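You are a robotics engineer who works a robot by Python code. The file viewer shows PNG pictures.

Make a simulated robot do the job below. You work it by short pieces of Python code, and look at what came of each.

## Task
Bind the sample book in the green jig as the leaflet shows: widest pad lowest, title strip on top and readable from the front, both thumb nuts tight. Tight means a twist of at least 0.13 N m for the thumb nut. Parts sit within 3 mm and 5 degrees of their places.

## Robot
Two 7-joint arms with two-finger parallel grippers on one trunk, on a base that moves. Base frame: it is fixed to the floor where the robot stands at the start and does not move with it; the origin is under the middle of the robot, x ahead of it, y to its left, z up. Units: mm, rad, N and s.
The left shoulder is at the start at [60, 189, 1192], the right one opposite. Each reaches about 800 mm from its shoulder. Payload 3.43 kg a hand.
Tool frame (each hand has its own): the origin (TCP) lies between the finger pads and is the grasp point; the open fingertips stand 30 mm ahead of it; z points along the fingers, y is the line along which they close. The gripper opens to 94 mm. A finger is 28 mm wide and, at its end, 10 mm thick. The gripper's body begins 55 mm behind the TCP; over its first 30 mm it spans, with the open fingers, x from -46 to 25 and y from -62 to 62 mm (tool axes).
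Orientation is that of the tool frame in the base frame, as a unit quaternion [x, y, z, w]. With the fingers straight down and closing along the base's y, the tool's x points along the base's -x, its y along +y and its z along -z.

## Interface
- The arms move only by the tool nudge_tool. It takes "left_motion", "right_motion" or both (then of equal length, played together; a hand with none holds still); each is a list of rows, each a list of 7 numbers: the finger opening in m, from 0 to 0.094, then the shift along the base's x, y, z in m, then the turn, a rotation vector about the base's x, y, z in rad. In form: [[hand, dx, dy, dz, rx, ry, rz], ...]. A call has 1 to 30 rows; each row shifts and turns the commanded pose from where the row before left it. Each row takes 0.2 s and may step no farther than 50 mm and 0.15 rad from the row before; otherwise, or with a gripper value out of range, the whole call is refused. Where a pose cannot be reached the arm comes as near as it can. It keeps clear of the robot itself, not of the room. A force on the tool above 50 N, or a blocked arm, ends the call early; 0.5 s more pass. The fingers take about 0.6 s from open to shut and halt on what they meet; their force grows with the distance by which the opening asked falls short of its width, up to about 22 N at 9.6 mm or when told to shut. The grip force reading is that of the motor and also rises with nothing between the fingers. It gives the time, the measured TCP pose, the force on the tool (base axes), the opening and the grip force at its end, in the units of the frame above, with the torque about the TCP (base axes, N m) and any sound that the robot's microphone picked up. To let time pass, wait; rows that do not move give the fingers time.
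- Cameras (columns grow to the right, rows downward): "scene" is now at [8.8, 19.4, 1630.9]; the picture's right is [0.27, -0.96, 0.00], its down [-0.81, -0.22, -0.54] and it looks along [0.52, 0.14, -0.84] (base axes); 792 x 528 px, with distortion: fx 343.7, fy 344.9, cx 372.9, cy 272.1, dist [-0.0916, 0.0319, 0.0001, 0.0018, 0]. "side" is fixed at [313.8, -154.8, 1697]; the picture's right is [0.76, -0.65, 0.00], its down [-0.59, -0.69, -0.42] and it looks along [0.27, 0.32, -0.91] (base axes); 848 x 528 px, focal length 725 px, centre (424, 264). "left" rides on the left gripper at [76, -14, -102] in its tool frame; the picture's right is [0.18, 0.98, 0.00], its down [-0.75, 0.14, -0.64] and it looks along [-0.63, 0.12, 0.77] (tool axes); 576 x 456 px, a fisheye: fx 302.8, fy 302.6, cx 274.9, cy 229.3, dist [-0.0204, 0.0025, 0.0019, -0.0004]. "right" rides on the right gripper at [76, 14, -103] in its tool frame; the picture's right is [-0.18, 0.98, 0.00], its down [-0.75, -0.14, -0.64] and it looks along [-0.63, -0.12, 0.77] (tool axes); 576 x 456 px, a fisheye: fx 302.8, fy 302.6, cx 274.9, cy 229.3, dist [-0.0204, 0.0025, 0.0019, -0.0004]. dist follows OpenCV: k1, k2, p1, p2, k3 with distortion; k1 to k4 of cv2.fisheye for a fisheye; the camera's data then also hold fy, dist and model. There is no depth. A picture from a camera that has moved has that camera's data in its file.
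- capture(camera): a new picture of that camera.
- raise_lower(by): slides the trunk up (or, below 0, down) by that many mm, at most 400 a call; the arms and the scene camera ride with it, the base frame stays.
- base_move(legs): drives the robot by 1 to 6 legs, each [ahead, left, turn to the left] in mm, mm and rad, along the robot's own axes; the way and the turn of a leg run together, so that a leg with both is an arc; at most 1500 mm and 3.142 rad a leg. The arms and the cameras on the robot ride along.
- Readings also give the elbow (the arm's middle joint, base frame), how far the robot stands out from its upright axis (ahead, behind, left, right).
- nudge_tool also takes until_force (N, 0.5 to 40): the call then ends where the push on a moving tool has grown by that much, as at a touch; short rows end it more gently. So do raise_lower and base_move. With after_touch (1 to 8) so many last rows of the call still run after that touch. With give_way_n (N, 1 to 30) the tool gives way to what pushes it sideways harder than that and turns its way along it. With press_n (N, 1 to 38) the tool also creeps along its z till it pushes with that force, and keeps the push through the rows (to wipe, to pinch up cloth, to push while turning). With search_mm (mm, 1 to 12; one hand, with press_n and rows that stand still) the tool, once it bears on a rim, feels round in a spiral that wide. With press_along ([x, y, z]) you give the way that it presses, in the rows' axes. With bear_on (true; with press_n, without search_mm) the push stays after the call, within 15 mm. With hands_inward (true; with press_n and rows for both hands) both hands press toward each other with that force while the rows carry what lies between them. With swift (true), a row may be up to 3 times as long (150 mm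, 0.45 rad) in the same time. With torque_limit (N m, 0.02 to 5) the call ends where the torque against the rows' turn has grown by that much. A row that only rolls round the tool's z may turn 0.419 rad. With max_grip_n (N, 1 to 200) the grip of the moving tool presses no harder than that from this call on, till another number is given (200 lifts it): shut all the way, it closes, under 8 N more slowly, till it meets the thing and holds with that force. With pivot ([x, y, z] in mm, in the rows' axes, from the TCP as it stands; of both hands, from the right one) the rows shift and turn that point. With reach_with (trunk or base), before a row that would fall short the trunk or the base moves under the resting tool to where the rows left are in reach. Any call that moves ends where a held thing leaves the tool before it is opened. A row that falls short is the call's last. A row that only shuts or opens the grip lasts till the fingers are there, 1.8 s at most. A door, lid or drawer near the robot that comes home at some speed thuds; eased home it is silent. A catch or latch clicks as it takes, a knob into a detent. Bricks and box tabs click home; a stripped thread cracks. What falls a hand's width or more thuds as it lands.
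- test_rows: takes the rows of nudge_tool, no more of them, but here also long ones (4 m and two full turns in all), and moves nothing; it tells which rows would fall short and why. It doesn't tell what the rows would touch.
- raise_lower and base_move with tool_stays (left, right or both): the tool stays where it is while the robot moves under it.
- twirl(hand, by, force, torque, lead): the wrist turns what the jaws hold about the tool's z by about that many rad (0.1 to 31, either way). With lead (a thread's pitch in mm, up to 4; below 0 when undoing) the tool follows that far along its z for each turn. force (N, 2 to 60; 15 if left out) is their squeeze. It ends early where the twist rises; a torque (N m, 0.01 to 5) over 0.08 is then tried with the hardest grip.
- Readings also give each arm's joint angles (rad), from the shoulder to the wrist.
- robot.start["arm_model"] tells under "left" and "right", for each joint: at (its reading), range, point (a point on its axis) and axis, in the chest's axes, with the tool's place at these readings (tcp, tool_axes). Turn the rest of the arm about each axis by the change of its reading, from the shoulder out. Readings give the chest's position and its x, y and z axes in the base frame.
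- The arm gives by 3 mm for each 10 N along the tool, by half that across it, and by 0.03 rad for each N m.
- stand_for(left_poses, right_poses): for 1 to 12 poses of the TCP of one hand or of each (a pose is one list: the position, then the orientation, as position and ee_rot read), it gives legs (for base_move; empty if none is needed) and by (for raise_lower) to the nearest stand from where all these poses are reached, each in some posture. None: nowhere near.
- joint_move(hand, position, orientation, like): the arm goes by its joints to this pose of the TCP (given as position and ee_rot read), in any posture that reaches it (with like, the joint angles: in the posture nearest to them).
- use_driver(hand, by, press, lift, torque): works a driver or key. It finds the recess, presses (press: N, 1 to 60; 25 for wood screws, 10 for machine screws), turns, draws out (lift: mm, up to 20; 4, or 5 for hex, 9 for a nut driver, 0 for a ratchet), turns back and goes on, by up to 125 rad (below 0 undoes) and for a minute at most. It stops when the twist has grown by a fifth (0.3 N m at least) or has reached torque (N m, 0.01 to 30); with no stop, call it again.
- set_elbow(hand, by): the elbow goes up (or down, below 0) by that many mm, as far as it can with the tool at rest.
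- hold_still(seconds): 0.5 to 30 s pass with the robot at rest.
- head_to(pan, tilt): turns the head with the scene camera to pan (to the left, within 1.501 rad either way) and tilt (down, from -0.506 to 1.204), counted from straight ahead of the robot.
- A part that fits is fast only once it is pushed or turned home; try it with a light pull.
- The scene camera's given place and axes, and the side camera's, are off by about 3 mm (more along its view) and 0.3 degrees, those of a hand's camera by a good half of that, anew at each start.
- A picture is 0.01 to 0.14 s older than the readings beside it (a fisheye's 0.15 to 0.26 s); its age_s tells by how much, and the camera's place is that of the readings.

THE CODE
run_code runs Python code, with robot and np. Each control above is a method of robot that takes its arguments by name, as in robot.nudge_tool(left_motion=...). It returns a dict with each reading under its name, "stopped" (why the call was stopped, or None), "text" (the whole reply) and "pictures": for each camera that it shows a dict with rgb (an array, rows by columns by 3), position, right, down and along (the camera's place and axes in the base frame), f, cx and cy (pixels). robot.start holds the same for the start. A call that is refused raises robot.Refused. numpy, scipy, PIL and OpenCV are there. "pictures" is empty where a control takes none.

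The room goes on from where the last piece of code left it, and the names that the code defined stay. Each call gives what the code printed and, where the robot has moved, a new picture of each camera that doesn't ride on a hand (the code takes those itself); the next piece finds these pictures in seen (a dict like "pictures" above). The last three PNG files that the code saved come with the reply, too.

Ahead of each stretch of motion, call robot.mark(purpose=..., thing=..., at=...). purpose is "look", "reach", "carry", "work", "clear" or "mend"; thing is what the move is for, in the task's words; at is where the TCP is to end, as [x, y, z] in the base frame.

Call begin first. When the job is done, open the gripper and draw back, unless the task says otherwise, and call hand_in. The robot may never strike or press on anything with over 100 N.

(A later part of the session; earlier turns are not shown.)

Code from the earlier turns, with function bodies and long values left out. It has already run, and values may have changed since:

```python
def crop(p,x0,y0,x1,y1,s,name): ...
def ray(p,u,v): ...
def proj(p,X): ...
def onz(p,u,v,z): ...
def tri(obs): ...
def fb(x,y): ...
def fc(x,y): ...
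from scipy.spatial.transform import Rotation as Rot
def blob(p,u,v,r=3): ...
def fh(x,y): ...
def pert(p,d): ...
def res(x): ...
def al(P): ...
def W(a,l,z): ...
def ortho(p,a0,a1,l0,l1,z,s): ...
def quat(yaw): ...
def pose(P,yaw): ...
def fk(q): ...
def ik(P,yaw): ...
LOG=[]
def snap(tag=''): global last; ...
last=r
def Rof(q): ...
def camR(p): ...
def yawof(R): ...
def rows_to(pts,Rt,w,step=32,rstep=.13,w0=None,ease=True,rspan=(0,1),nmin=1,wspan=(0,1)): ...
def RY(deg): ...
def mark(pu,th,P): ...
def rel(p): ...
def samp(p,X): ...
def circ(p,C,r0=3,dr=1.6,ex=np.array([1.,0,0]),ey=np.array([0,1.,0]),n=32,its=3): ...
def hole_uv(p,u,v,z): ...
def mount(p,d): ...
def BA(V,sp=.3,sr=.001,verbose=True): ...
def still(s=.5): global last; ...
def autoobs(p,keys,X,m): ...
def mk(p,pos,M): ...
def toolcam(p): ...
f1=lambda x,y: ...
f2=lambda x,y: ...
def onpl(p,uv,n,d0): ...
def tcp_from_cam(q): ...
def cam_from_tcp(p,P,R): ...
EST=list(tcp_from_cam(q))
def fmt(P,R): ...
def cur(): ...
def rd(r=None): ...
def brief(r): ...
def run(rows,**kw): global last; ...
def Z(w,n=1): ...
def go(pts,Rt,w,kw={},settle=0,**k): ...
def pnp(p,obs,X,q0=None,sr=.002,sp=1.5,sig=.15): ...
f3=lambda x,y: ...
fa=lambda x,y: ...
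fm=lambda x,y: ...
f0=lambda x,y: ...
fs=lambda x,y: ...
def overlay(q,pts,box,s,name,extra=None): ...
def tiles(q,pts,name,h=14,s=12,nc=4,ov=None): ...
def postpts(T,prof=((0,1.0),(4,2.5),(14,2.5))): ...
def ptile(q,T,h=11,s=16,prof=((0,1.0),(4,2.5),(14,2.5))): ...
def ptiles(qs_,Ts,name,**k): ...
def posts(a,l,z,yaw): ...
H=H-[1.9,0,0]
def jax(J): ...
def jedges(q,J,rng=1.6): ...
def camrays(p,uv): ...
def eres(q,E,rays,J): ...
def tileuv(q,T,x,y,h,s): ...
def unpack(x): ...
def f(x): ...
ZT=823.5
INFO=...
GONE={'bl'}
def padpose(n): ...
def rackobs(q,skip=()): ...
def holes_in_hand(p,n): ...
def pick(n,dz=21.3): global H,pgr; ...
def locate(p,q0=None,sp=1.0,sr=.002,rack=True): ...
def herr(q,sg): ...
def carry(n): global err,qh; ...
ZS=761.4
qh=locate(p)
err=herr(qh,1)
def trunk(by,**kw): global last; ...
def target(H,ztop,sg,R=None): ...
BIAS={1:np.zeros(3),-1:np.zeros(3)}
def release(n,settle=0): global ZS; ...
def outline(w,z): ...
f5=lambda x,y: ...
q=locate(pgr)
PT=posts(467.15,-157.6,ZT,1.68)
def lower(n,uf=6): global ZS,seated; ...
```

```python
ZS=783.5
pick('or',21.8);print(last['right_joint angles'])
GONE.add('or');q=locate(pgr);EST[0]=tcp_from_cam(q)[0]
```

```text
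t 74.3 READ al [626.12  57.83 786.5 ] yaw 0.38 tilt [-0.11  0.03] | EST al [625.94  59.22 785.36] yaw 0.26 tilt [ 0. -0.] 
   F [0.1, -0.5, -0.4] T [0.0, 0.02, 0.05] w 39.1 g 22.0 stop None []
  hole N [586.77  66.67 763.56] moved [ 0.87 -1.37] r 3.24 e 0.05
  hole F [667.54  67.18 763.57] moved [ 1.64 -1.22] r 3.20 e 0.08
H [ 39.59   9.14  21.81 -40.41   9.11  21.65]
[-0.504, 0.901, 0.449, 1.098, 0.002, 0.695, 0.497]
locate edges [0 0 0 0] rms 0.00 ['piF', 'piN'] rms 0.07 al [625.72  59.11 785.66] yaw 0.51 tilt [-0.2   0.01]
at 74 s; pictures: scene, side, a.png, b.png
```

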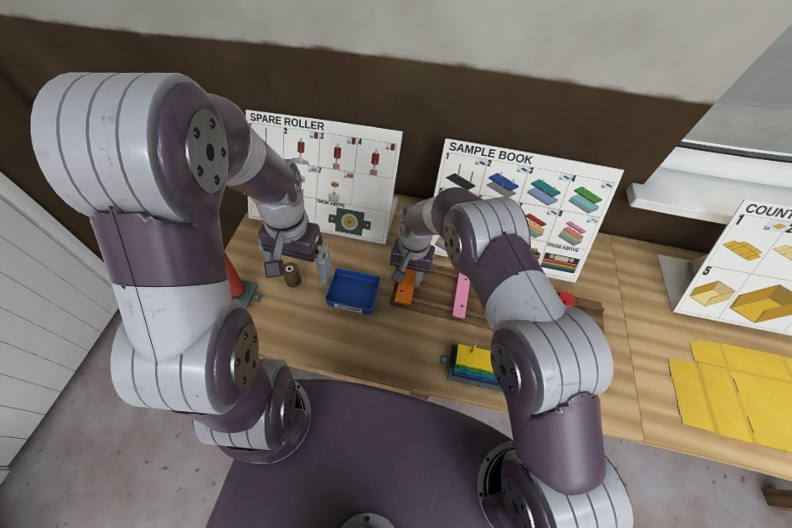

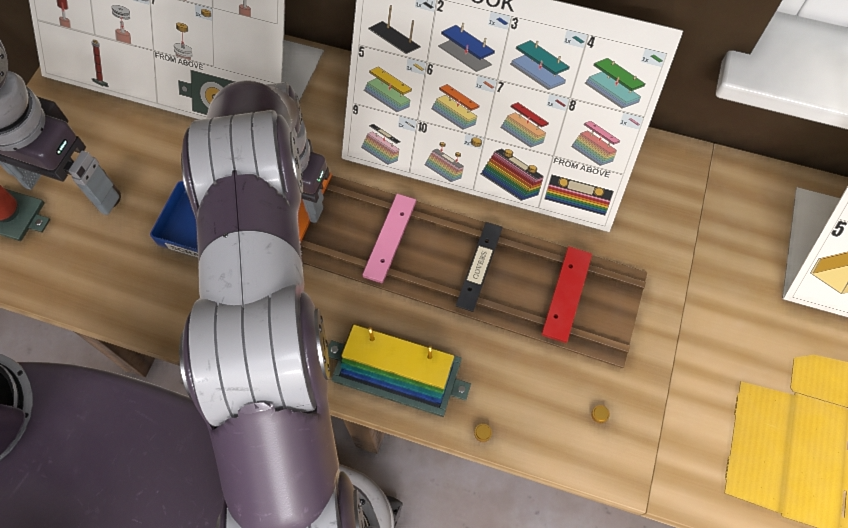

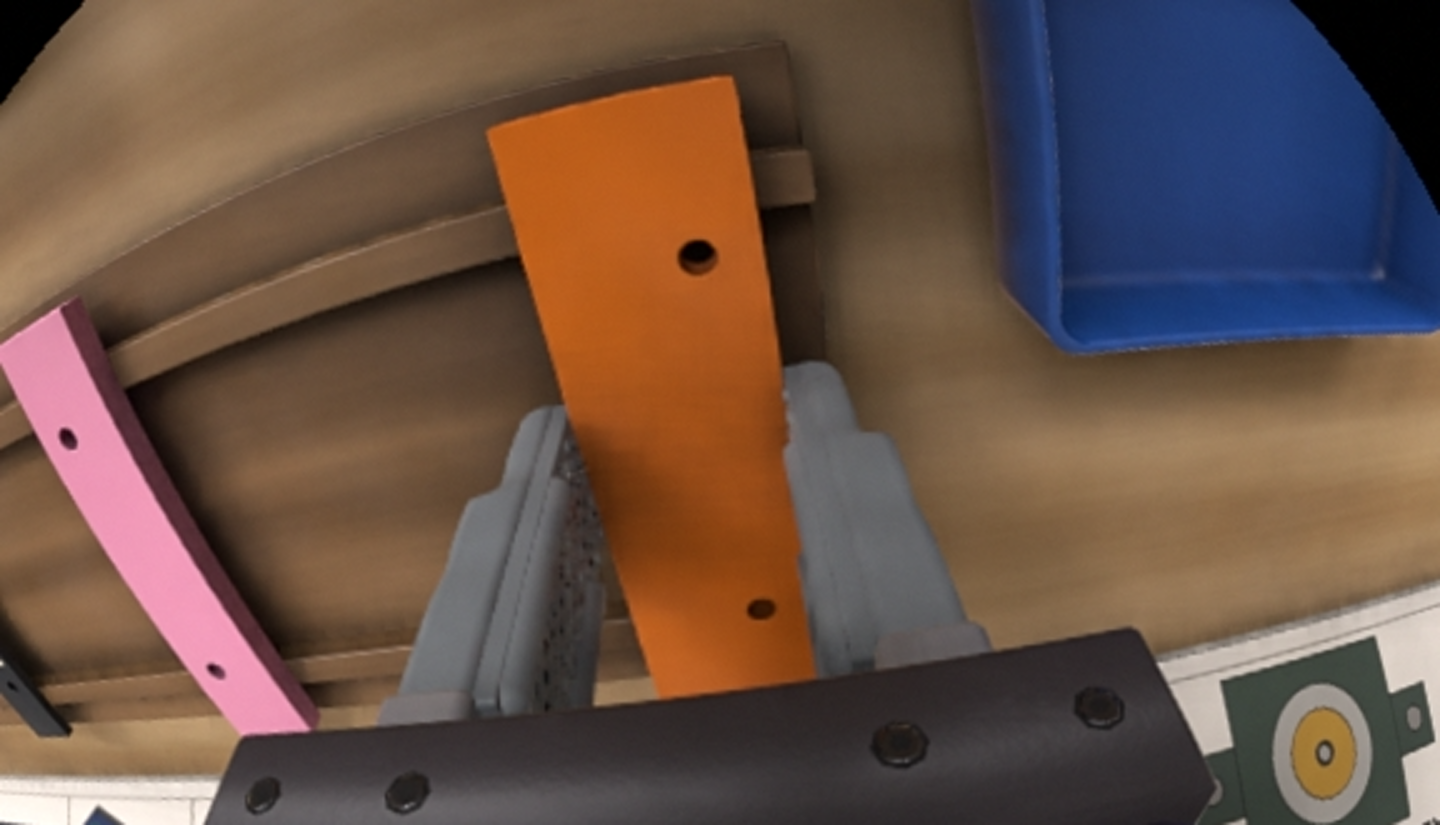

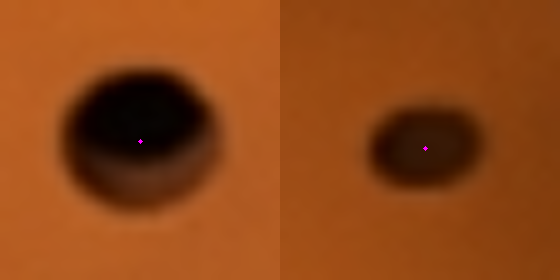

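```python
carry('or');print(last['right_joint angles'])
```

```text
t 79.1 READ al [ 455.45 -158.95  856.4 ] yaw -88.42 tilt [ 0.06 -0.1 ] | EST al [ 458.02 -157.46  857.23] yaw -88.30 tilt [0. 0.] 
   F [-0.6, 0.5, -0.6] T [-0.02, -0.01, 0.0] w 39.1 g 21.9 stop None []
locate edges [38 38 19  0] rms 0.23 ['piF', 'piN', 'tiF', 'tiN'] rms 0.11 al [ 457.14 -157.68  856.68] yaw -88.36 tilt [ 0.13 -0.13]
post minus hole L,R [  0.79   0.28 -11.3    0.88   0.28 -11.65]
[-0.075, 0.065, 0.791, 2.019, -0.007, 0.265, 1.625]
at 79 s; pictures: scene, side, a.png, b.png
```

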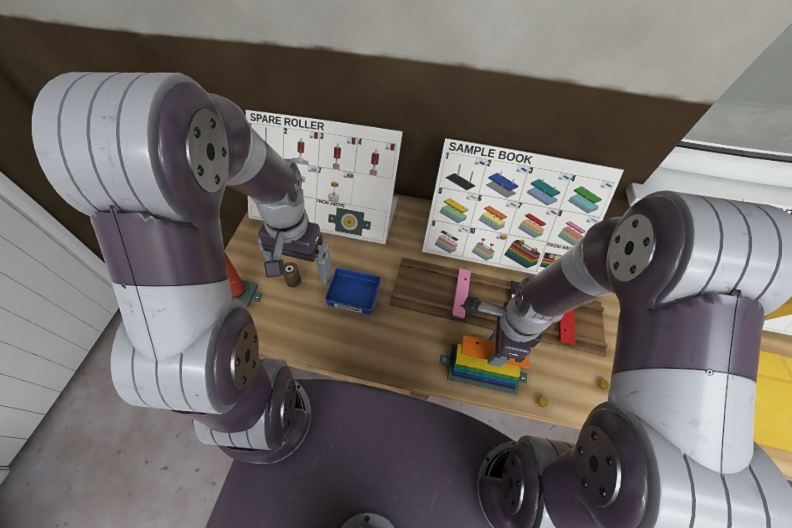

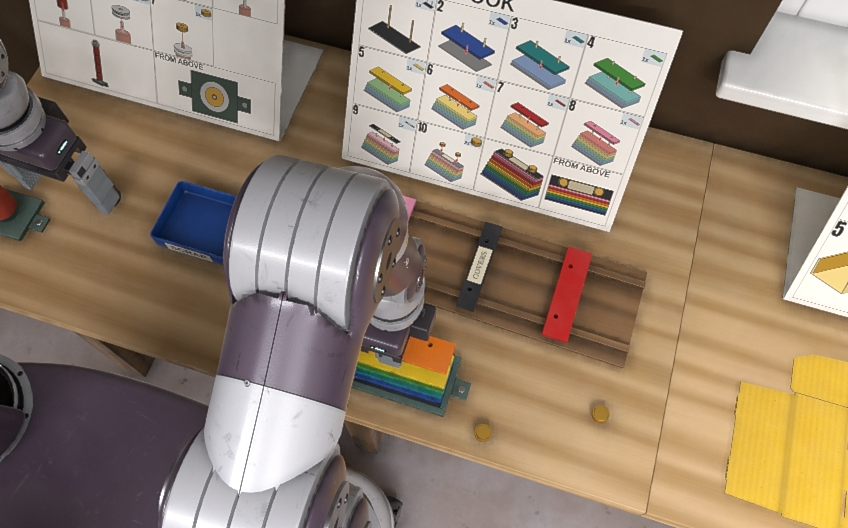

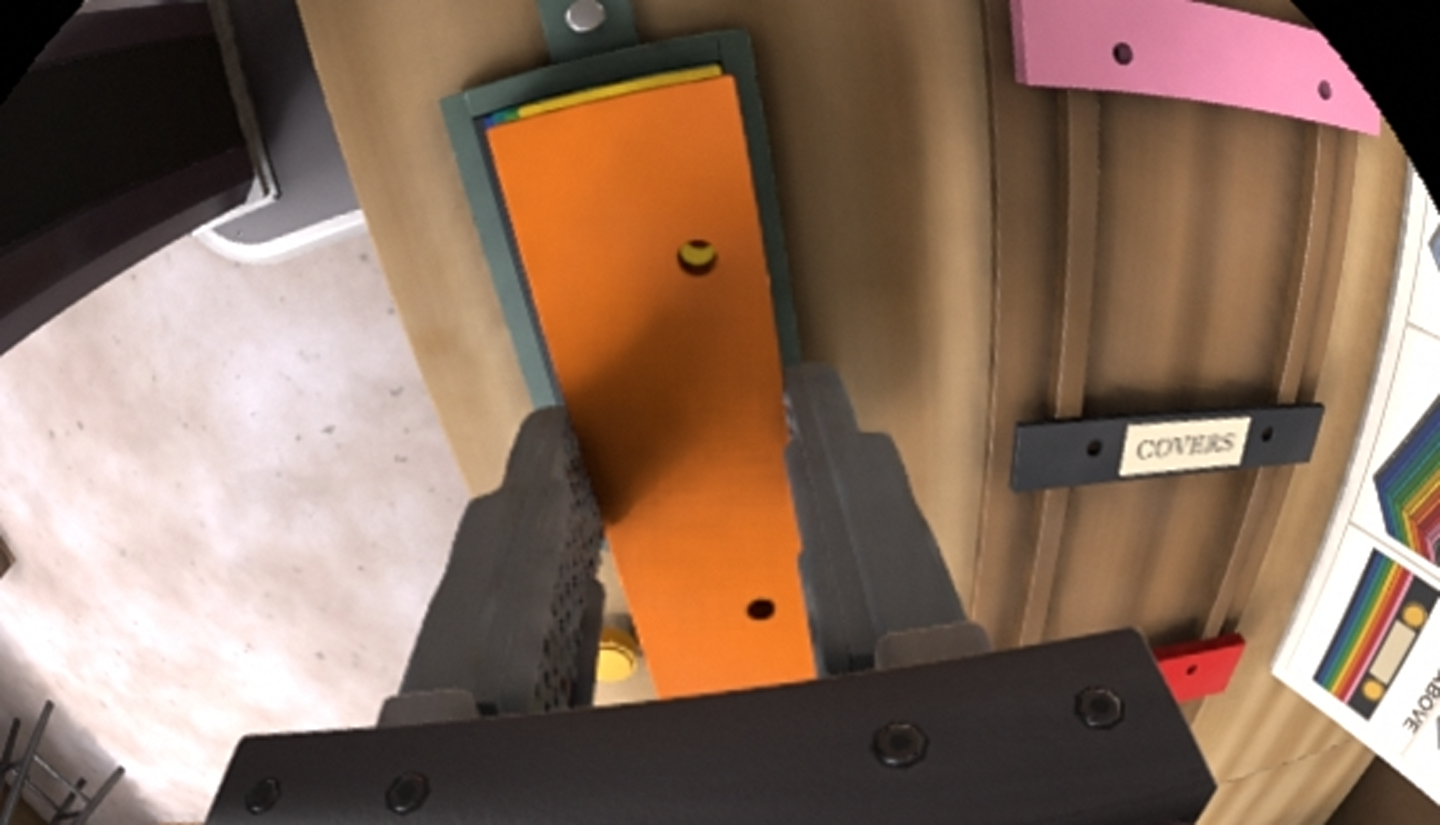

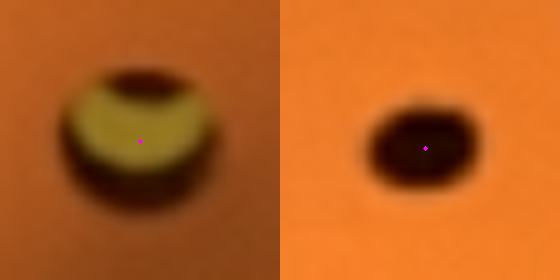

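```python
if lower('or'):
    release('or');pick('re',21.8);GONE.add('re');q=locate(pgr);EST[0]=tcp_from_cam(q)[0]
```

```text
t 82.0 READ al [ 458.7  -156.09  815.1 ] yaw -88.42 tilt [0. 0.] | EST al [ 458.7  -156.09  815.1 ] yaw -88.42 tilt [0. 0.] 
   F [1.0, 0.3, 0.6] T [0.02, 0.05, 0.01] w 39.1 g 21.8 stop stopped in row 11 (right hand): the force on the tool changed by as much as was asked; the commanded pose now lies on the row's line, as far along as the tool got ["stopped in row 11 (right hand): the force on the tool changed by as much as was asked; the commanded pose now lies on the row's line, as far along as the tool got"]
gap to expected seat 2.60 [-0.075, 0.19, 0.864, 1.939, -0.005, 0.148, 1.625]
locate edges [29 36 19  0] rms 0.29 ['piN', 'reF', 'tiN'] rms 0.14 al [ 458.37 -157.58  814.79] yaw -88.30 tilt [ 0.09 -0.04]
post minus hole L,R [-0.38  0.13 30.52 -0.39  0.13 30.32]
at 82 s; pictures: scene, side, c.png
```

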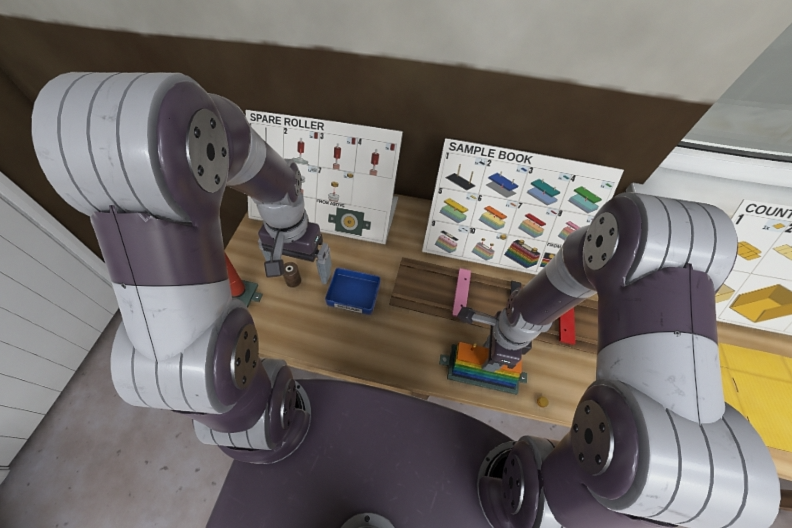

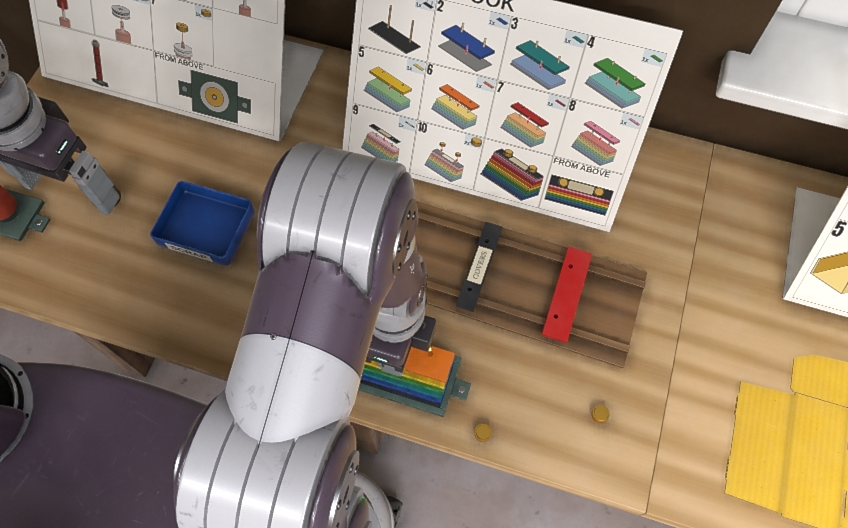

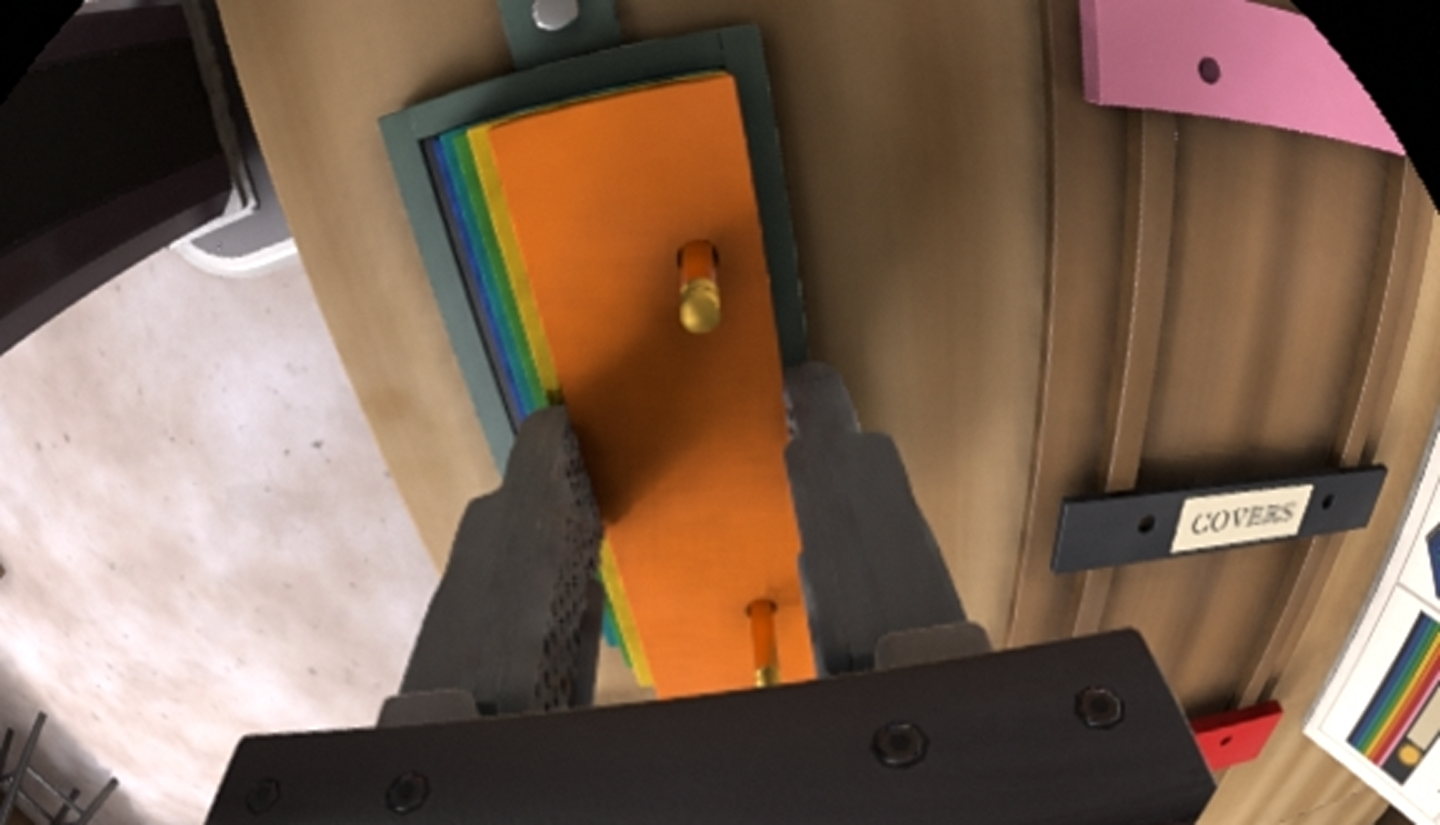

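```python
def thk(n): return 4 if n=='ti' else 8
def carry(n):
    global qh,err
    w,sg,name=INFO[n];GONE.add(n);th=thk(n)
    P,R=target(H,ZT+th+5,sg);P=P+BIAS[sg];P0_=EST[0].copy()
    mark('carry',name,target(H,ZS+th,sg)[0])
    d=P-P0_;m=P0_+d*.3;m[2]=P[2]+14
    go([P0_+[0,0,40],m,P+[0,0,14],P],R,0,step=34,rspan=(.16,.85),rstep=.145,settle=2)
    p=snap('hover'+n);qh=locate(p);err=herr(qh,sg)
    crop(p,0,0,576,330,2.5,'a.png');tiles(toolcam(p),H,'b.png',nc=2,s=10)
def lower(n,uf=6):
    global ZS,seated
    w,sg,name=INFO[n];th=thk(n)
    Pa,Ra=tcp_from_cam(qh);e=err.mean(0);dy=np.degrees((err[1,0]-err[0,0])/80)
    zf=ZS+max(th+H[:,2].mean(),28.5);EST[0]=Pa.copy();P,R=cur()
    cor=W(e[0],e[1],0);Rn=Rot.from_euler('z',np.radians(dy))*R
    D=Pa[2]-zf+3-2;k=int(np.ceil(D/5))
    rows=[[0.]+[float(x) for x in (cor+[0,0,-2])/1000]+[0,0,float(np.radians(dy))]]+[[0.,0,0,float(-D/k/1000),0,0,0]]*k
    r=run(rows,until_force=uf)
    if r['stopped']:EST[:]=[np.r_[(P+cor)[:2],r['right_position'][2]],Rn]
    gap=r['right_position'][2]-zf;seated=abs(gap)<2.5;print('gap to expected seat %.2f'%gap,r['right_joint angles'])
    p=snap('down'+n);crop(p,0,0,576,330,2.5,'c.png');herr(locate(p),sg);return seated
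def release(n,settle=0):
    global ZS
    w,sg,name=INFO[n];ZS+=thk(n)
    P=EST[0].copy();P[2]=864;mark('clear',name,P)
    run(Z(w+13,2)+rows_to([P],None,w+13,step=30)+Z(w+13,settle))
ZS=785
release('or');pick('re',21.3);GONE.add('re');q=locate(pgr);EST[0]=tcp_from_cam(q)[0]
```

```text
t 83.5 READ al [ 458.49 -158.27  863.7 ] yaw -88.42 tilt [ 0.06 -0.1 ] | EST al [ 457.97 -157.4   864.  ] yaw -88.24 tilt [0. 0.] 
   F [-0.9, 1.1, -0.7] T [0.03, 0.02, 0.0] w 53.0 g 0.1 stop None []
t 88.3 READ al [ 627.36 -346.47  782.9 ] yaw -0.09 tilt [-0.44  0.12] | EST al [ 626.16 -346.15  784.86] yaw -0.03 tilt [ 0. -0.] 
   F [-0.9, 1.2, 0.3] T [0.0, 0.03, 0.04] w 33.8 g 22.4 stop None []
  hole N [ 585.65 -339.37  763.56] moved [-0.52  0.26] r 3.17 e 0.06
  hole F [ 665.4  -340.09  763.57] moved [-0.77 -0.41] r 3.14 e 0.09
H [ 41.47   6.97  20.05 -38.53   6.39  19.43]
locate edges [0 0 0 0] rms 0.00 ['tiF', 'tiN'] rms 0.11 al [ 627.18 -346.8   783.37] yaw 0.01 tilt [-0.29  0.06]
at 88 s; pictures: scene, side, a.png, b.png
```

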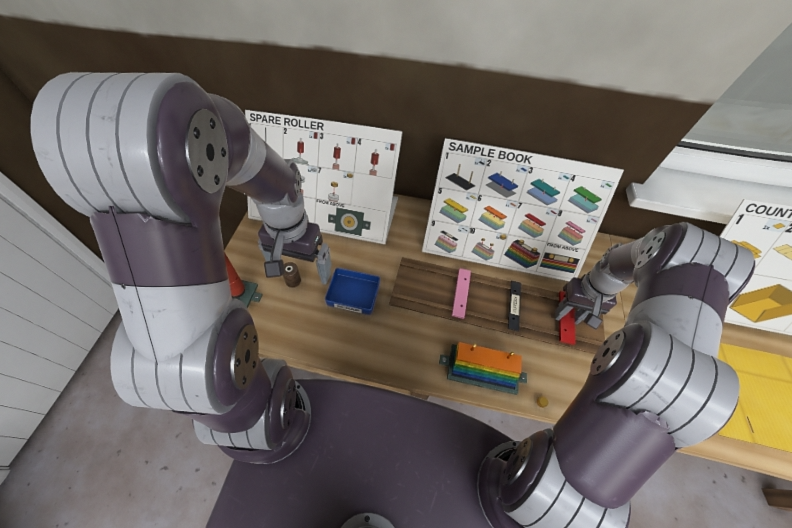

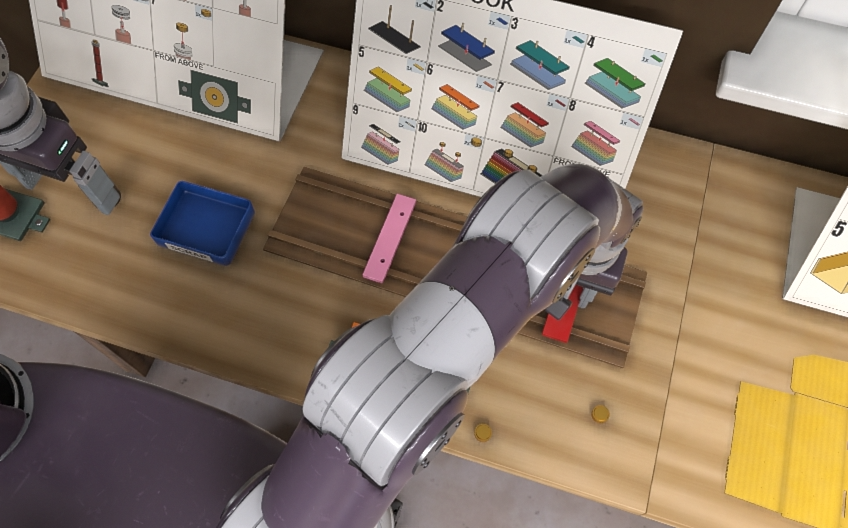

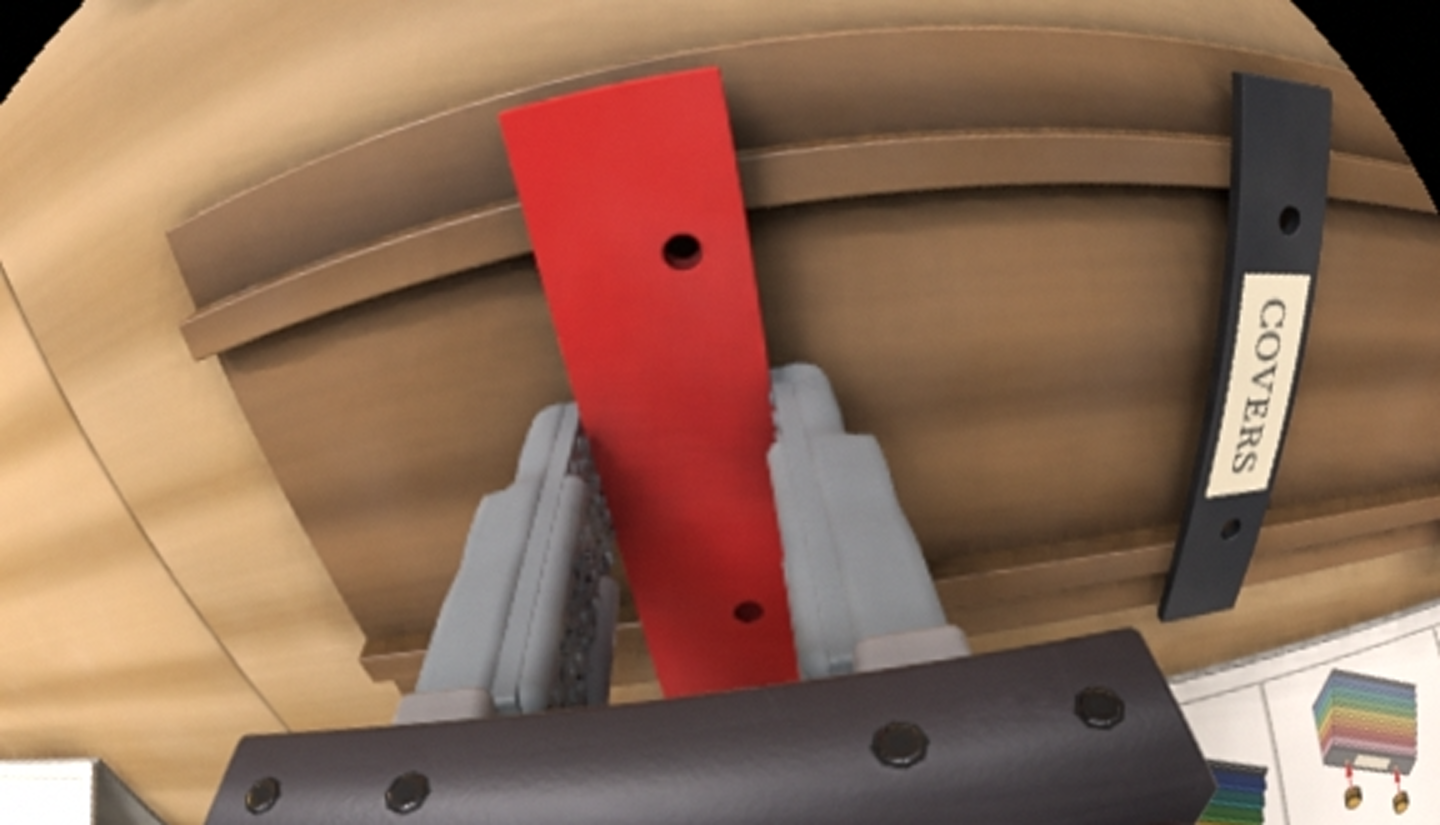

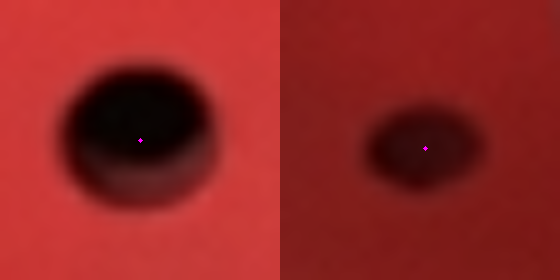

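```python
carry('re')
```

```text
t 92.8 READ al [ 459.81 -159.6   856.5 ] yaw -87.90 tilt [-0.06  0.1 ] | EST al [ 460.53 -159.31  856.24] yaw -87.90 tilt [-0.  0.] 
   F [0.1, 0.4, -0.2] T [-0.01, -0.01, 0.0] w 33.8 g 21.8 stop None []
locate edges [38 40 19  0] rms 0.25 ['piF', 'piN', 'tiN'] rms 0.08 al [ 459.69 -159.48  857.6 ] yaw -87.83 tilt [0.08 0.09]
post minus hole L,R [  0.86   0.13 -14.13   0.77   0.13 -14.62]
at 93 s; pictures: scene, side, a.png, b.png
```

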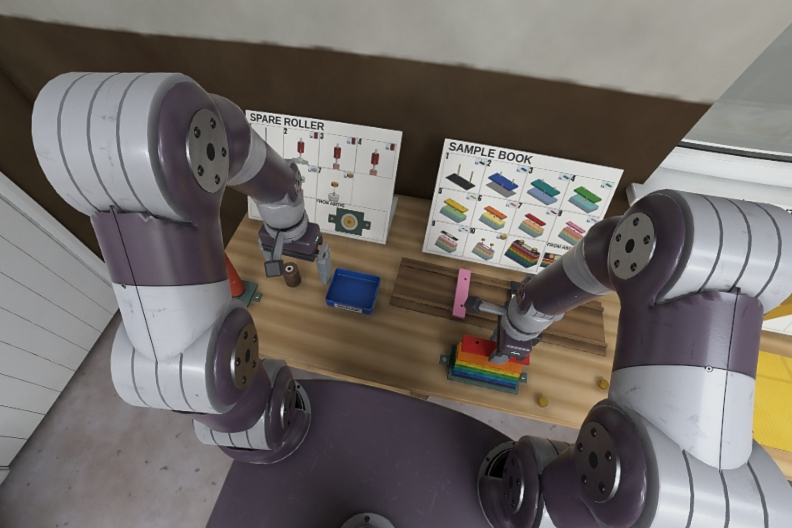

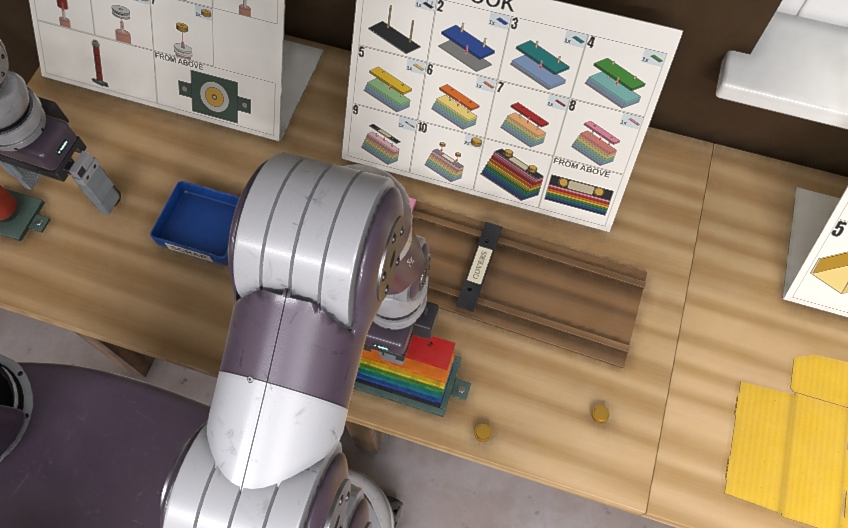

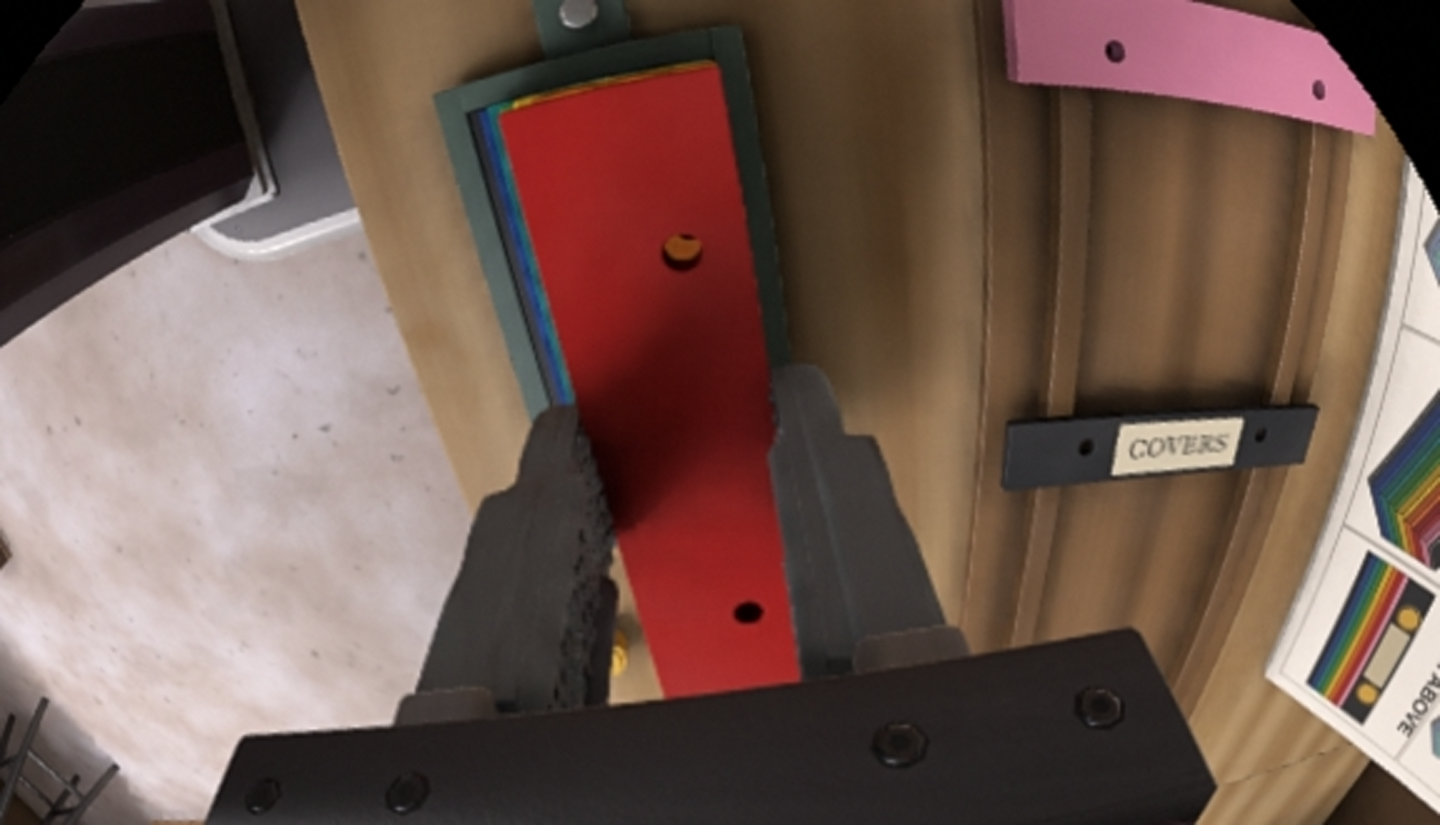

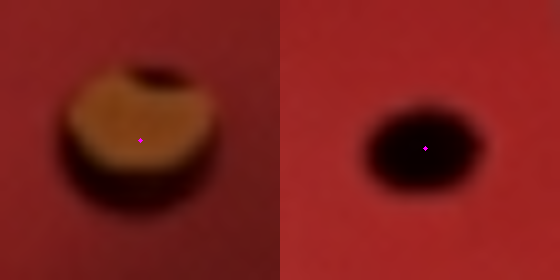

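```python
err[:,0]-=.2
if lower('re'):
    release('re');pick('pi',21.8);GONE.add('pi');q=locate(pgr);EST[0]=tcp_from_cam(q)[0]
```

```text
t 94.5 READ al [ 461.64 -158.    839.9 ] yaw -87.90 tilt [-0.06  0.1 ] | EST al [ 461.64 -158.    839.9 ] yaw -87.90 tilt [-0.06  0.1 ] 
   F [-0.6, 0.4, -0.3] T [0.02, -0.02, 0.01] w 33.8 g 22.1 stop stopped in row 6 (right hand): the force on the tool changed by as much as was asked; the commanded pose now lies on the row's line, as far along as the tool got ["stopped in row 6 (right hand): the force on the tool changed by as much as was asked; the commanded pose now lies on the row's line, as far along as the tool got"]
gap to expected seat 18.40 [-0.068, 0.126, 0.812, 1.984, 0.009, 0.218, 1.593]
locate edges [32 39 19  0] rms 0.24 ['piF', 'piN', 'tiN'] rms 0.10 al [ 460.03 -158.62  840.02] yaw -87.85 tilt [0.15 0.1 ]
post minus hole L,R [ 0.48 -0.73  3.45  0.41 -0.73  2.96]
at 95 s; pictures: scene, side, c.png
```

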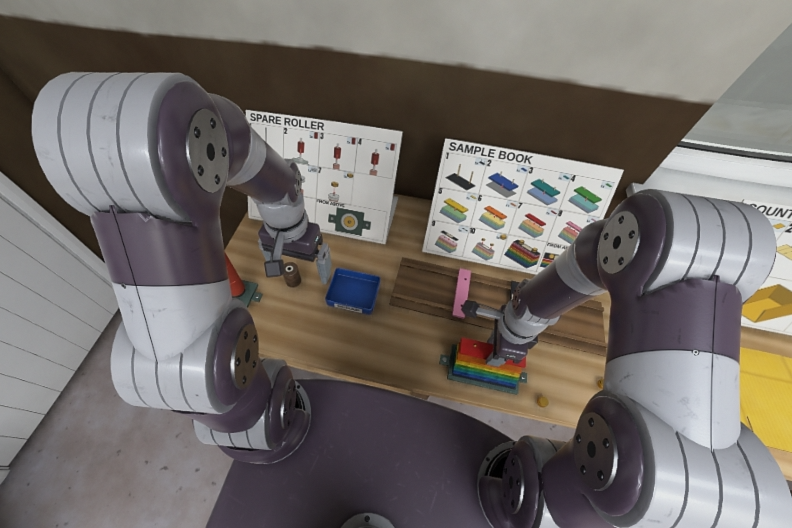

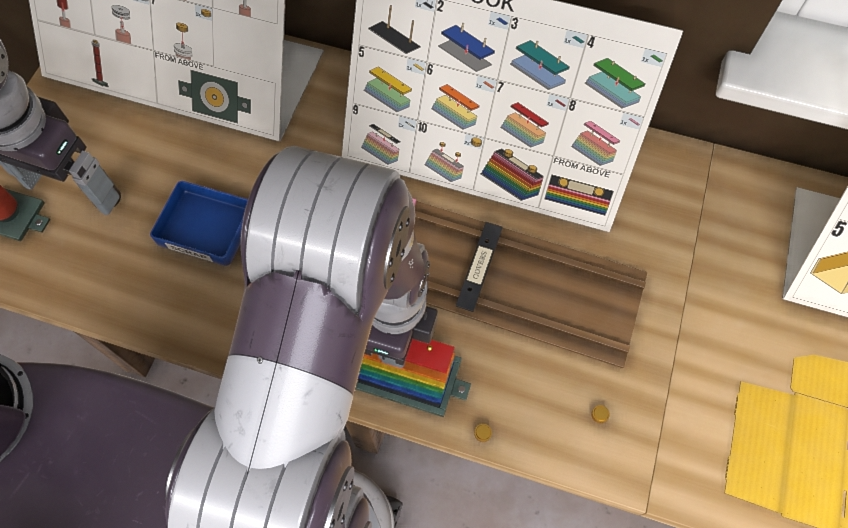

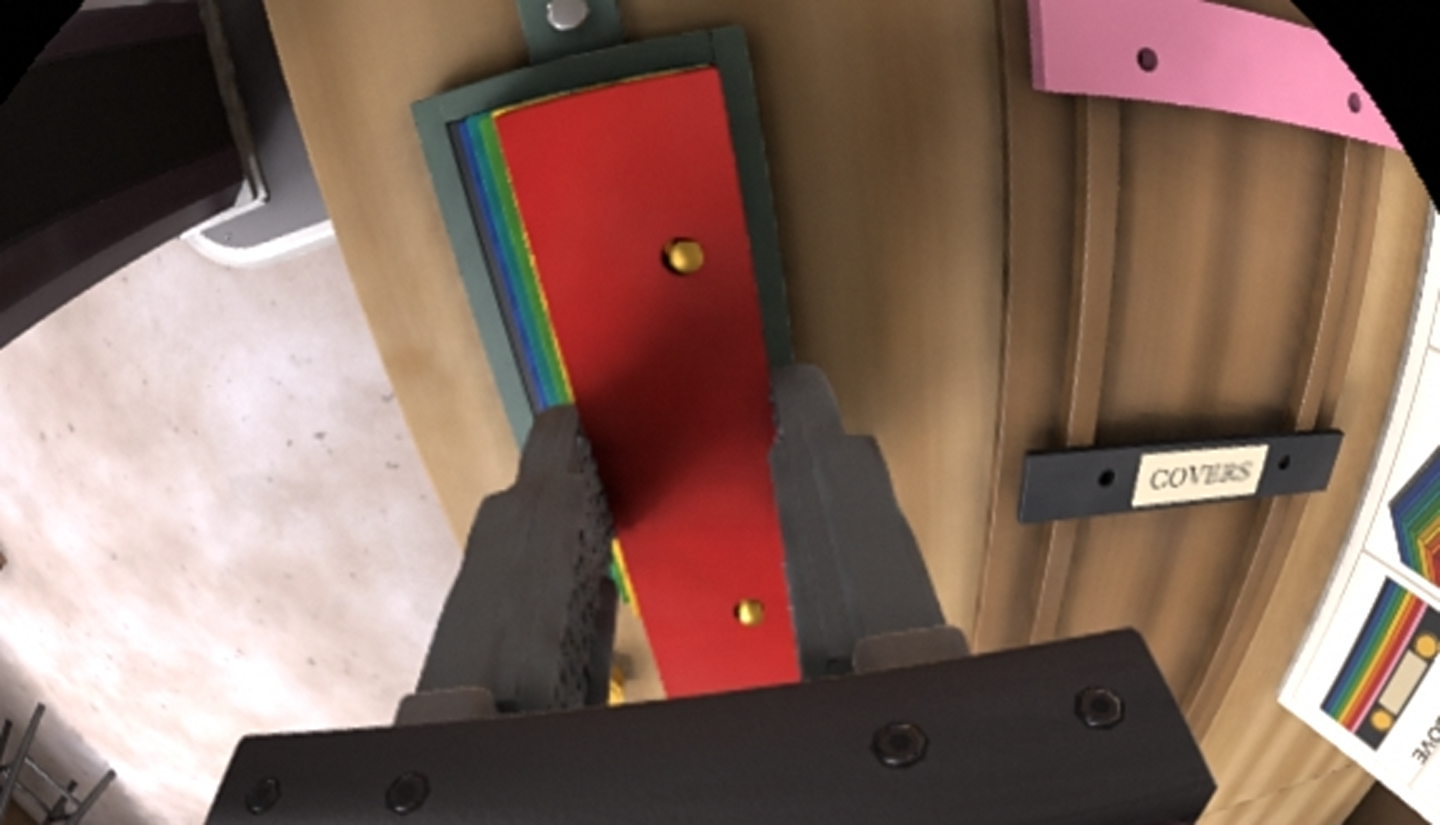

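```python
qh=locate(LOG[-1]);err=herr(qh,1);err[:,:2]*=.8
if lower('re'):
    release('re');pick('pi',21.8);GONE.add('pi');q=locate(pgr);EST[0]=tcp_from_cam(q)[0]
```

```text
locate edges [32 39 19  0] rms 0.24 ['piF', 'piN', 'tiN'] rms 0.10 al [ 460.03 -158.62  840.02] yaw -87.85 tilt [0.15 0.1 ]
post minus hole L,R [ 0.48 -0.73  3.45  0.41 -0.73  2.96]
t 96.3 READ al [ 459.24 -160.19  821.5 ] yaw -87.90 tilt [0.04 0.16] | EST al [ 459.24 -160.19  821.5 ] yaw -87.90 tilt [0.04 0.16] 
   F [0.7, 0.2, -0.7] T [0.03, -0.04, -0.03] w 33.8 g 22.2 stop stopped in row 5 (right hand): the force on the tool changed by as much as was asked; the commanded pose now lies on the row's line, as far along as the tool got ["stopped in row 5 (right hand): the force on the tool changed by as much as was asked; the commanded pose now lies on the row's line, as far along as the tool got"]
gap to expected seat 0.00 [-0.065, 0.178, 0.843, 1.951, 0.012, 0.166, 1.587]
locate edges [32 40 19  0] rms 0.26 ['piN', 'tiF', 'tiN'] rms 0.13 al [ 460.14 -159.8   821.2 ] yaw -87.79 tilt [0.07 0.1 ]
post minus hole L,R [ 0.44  0.44 22.27  0.3   0.44 21.78]
t 97.8 READ al [ 461.   -160.74  864.2 ] yaw -87.90 tilt [0.04 0.16] | EST al [ 460.39 -159.2   864.  ] yaw -88.00 tilt [-0.  0.] 
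   F [0.2, 0.0, 0.5] T [0.0, 0.01, 0.05] w 47.7 g 0.2 stop None []
t 102.7 READ al [625.31 -81.42 784.1 ] yaw 0.16 tilt [0. 0.] | EST al [625.18 -81.2  785.38] yaw 0.17 tilt [0. 0.] 
   F [0.6, 0.2, 0.0] T [-0.03, -0.02, 0.04] w 29.1 g 21.7 stop None []
  hole N [584.78 -85.41 763.59] moved [-0.42 -0.08] r 3.18 e 0.06
  hole F [664.67 -85.15 763.56] moved [-0.52 -0.06] r 3.13 e 0.08
H [ 40.49  -3.91  20.72 -39.51  -3.86  20.72]
locate edges [0 0 0 0] rms 0.00 ['tiN'] rms 0.01 al [625.52 -81.07 784.59] yaw 0.26 tilt [-0.01  0.03]
at 103 s; pictures: scene, side, c.png, a.png, b.png
```

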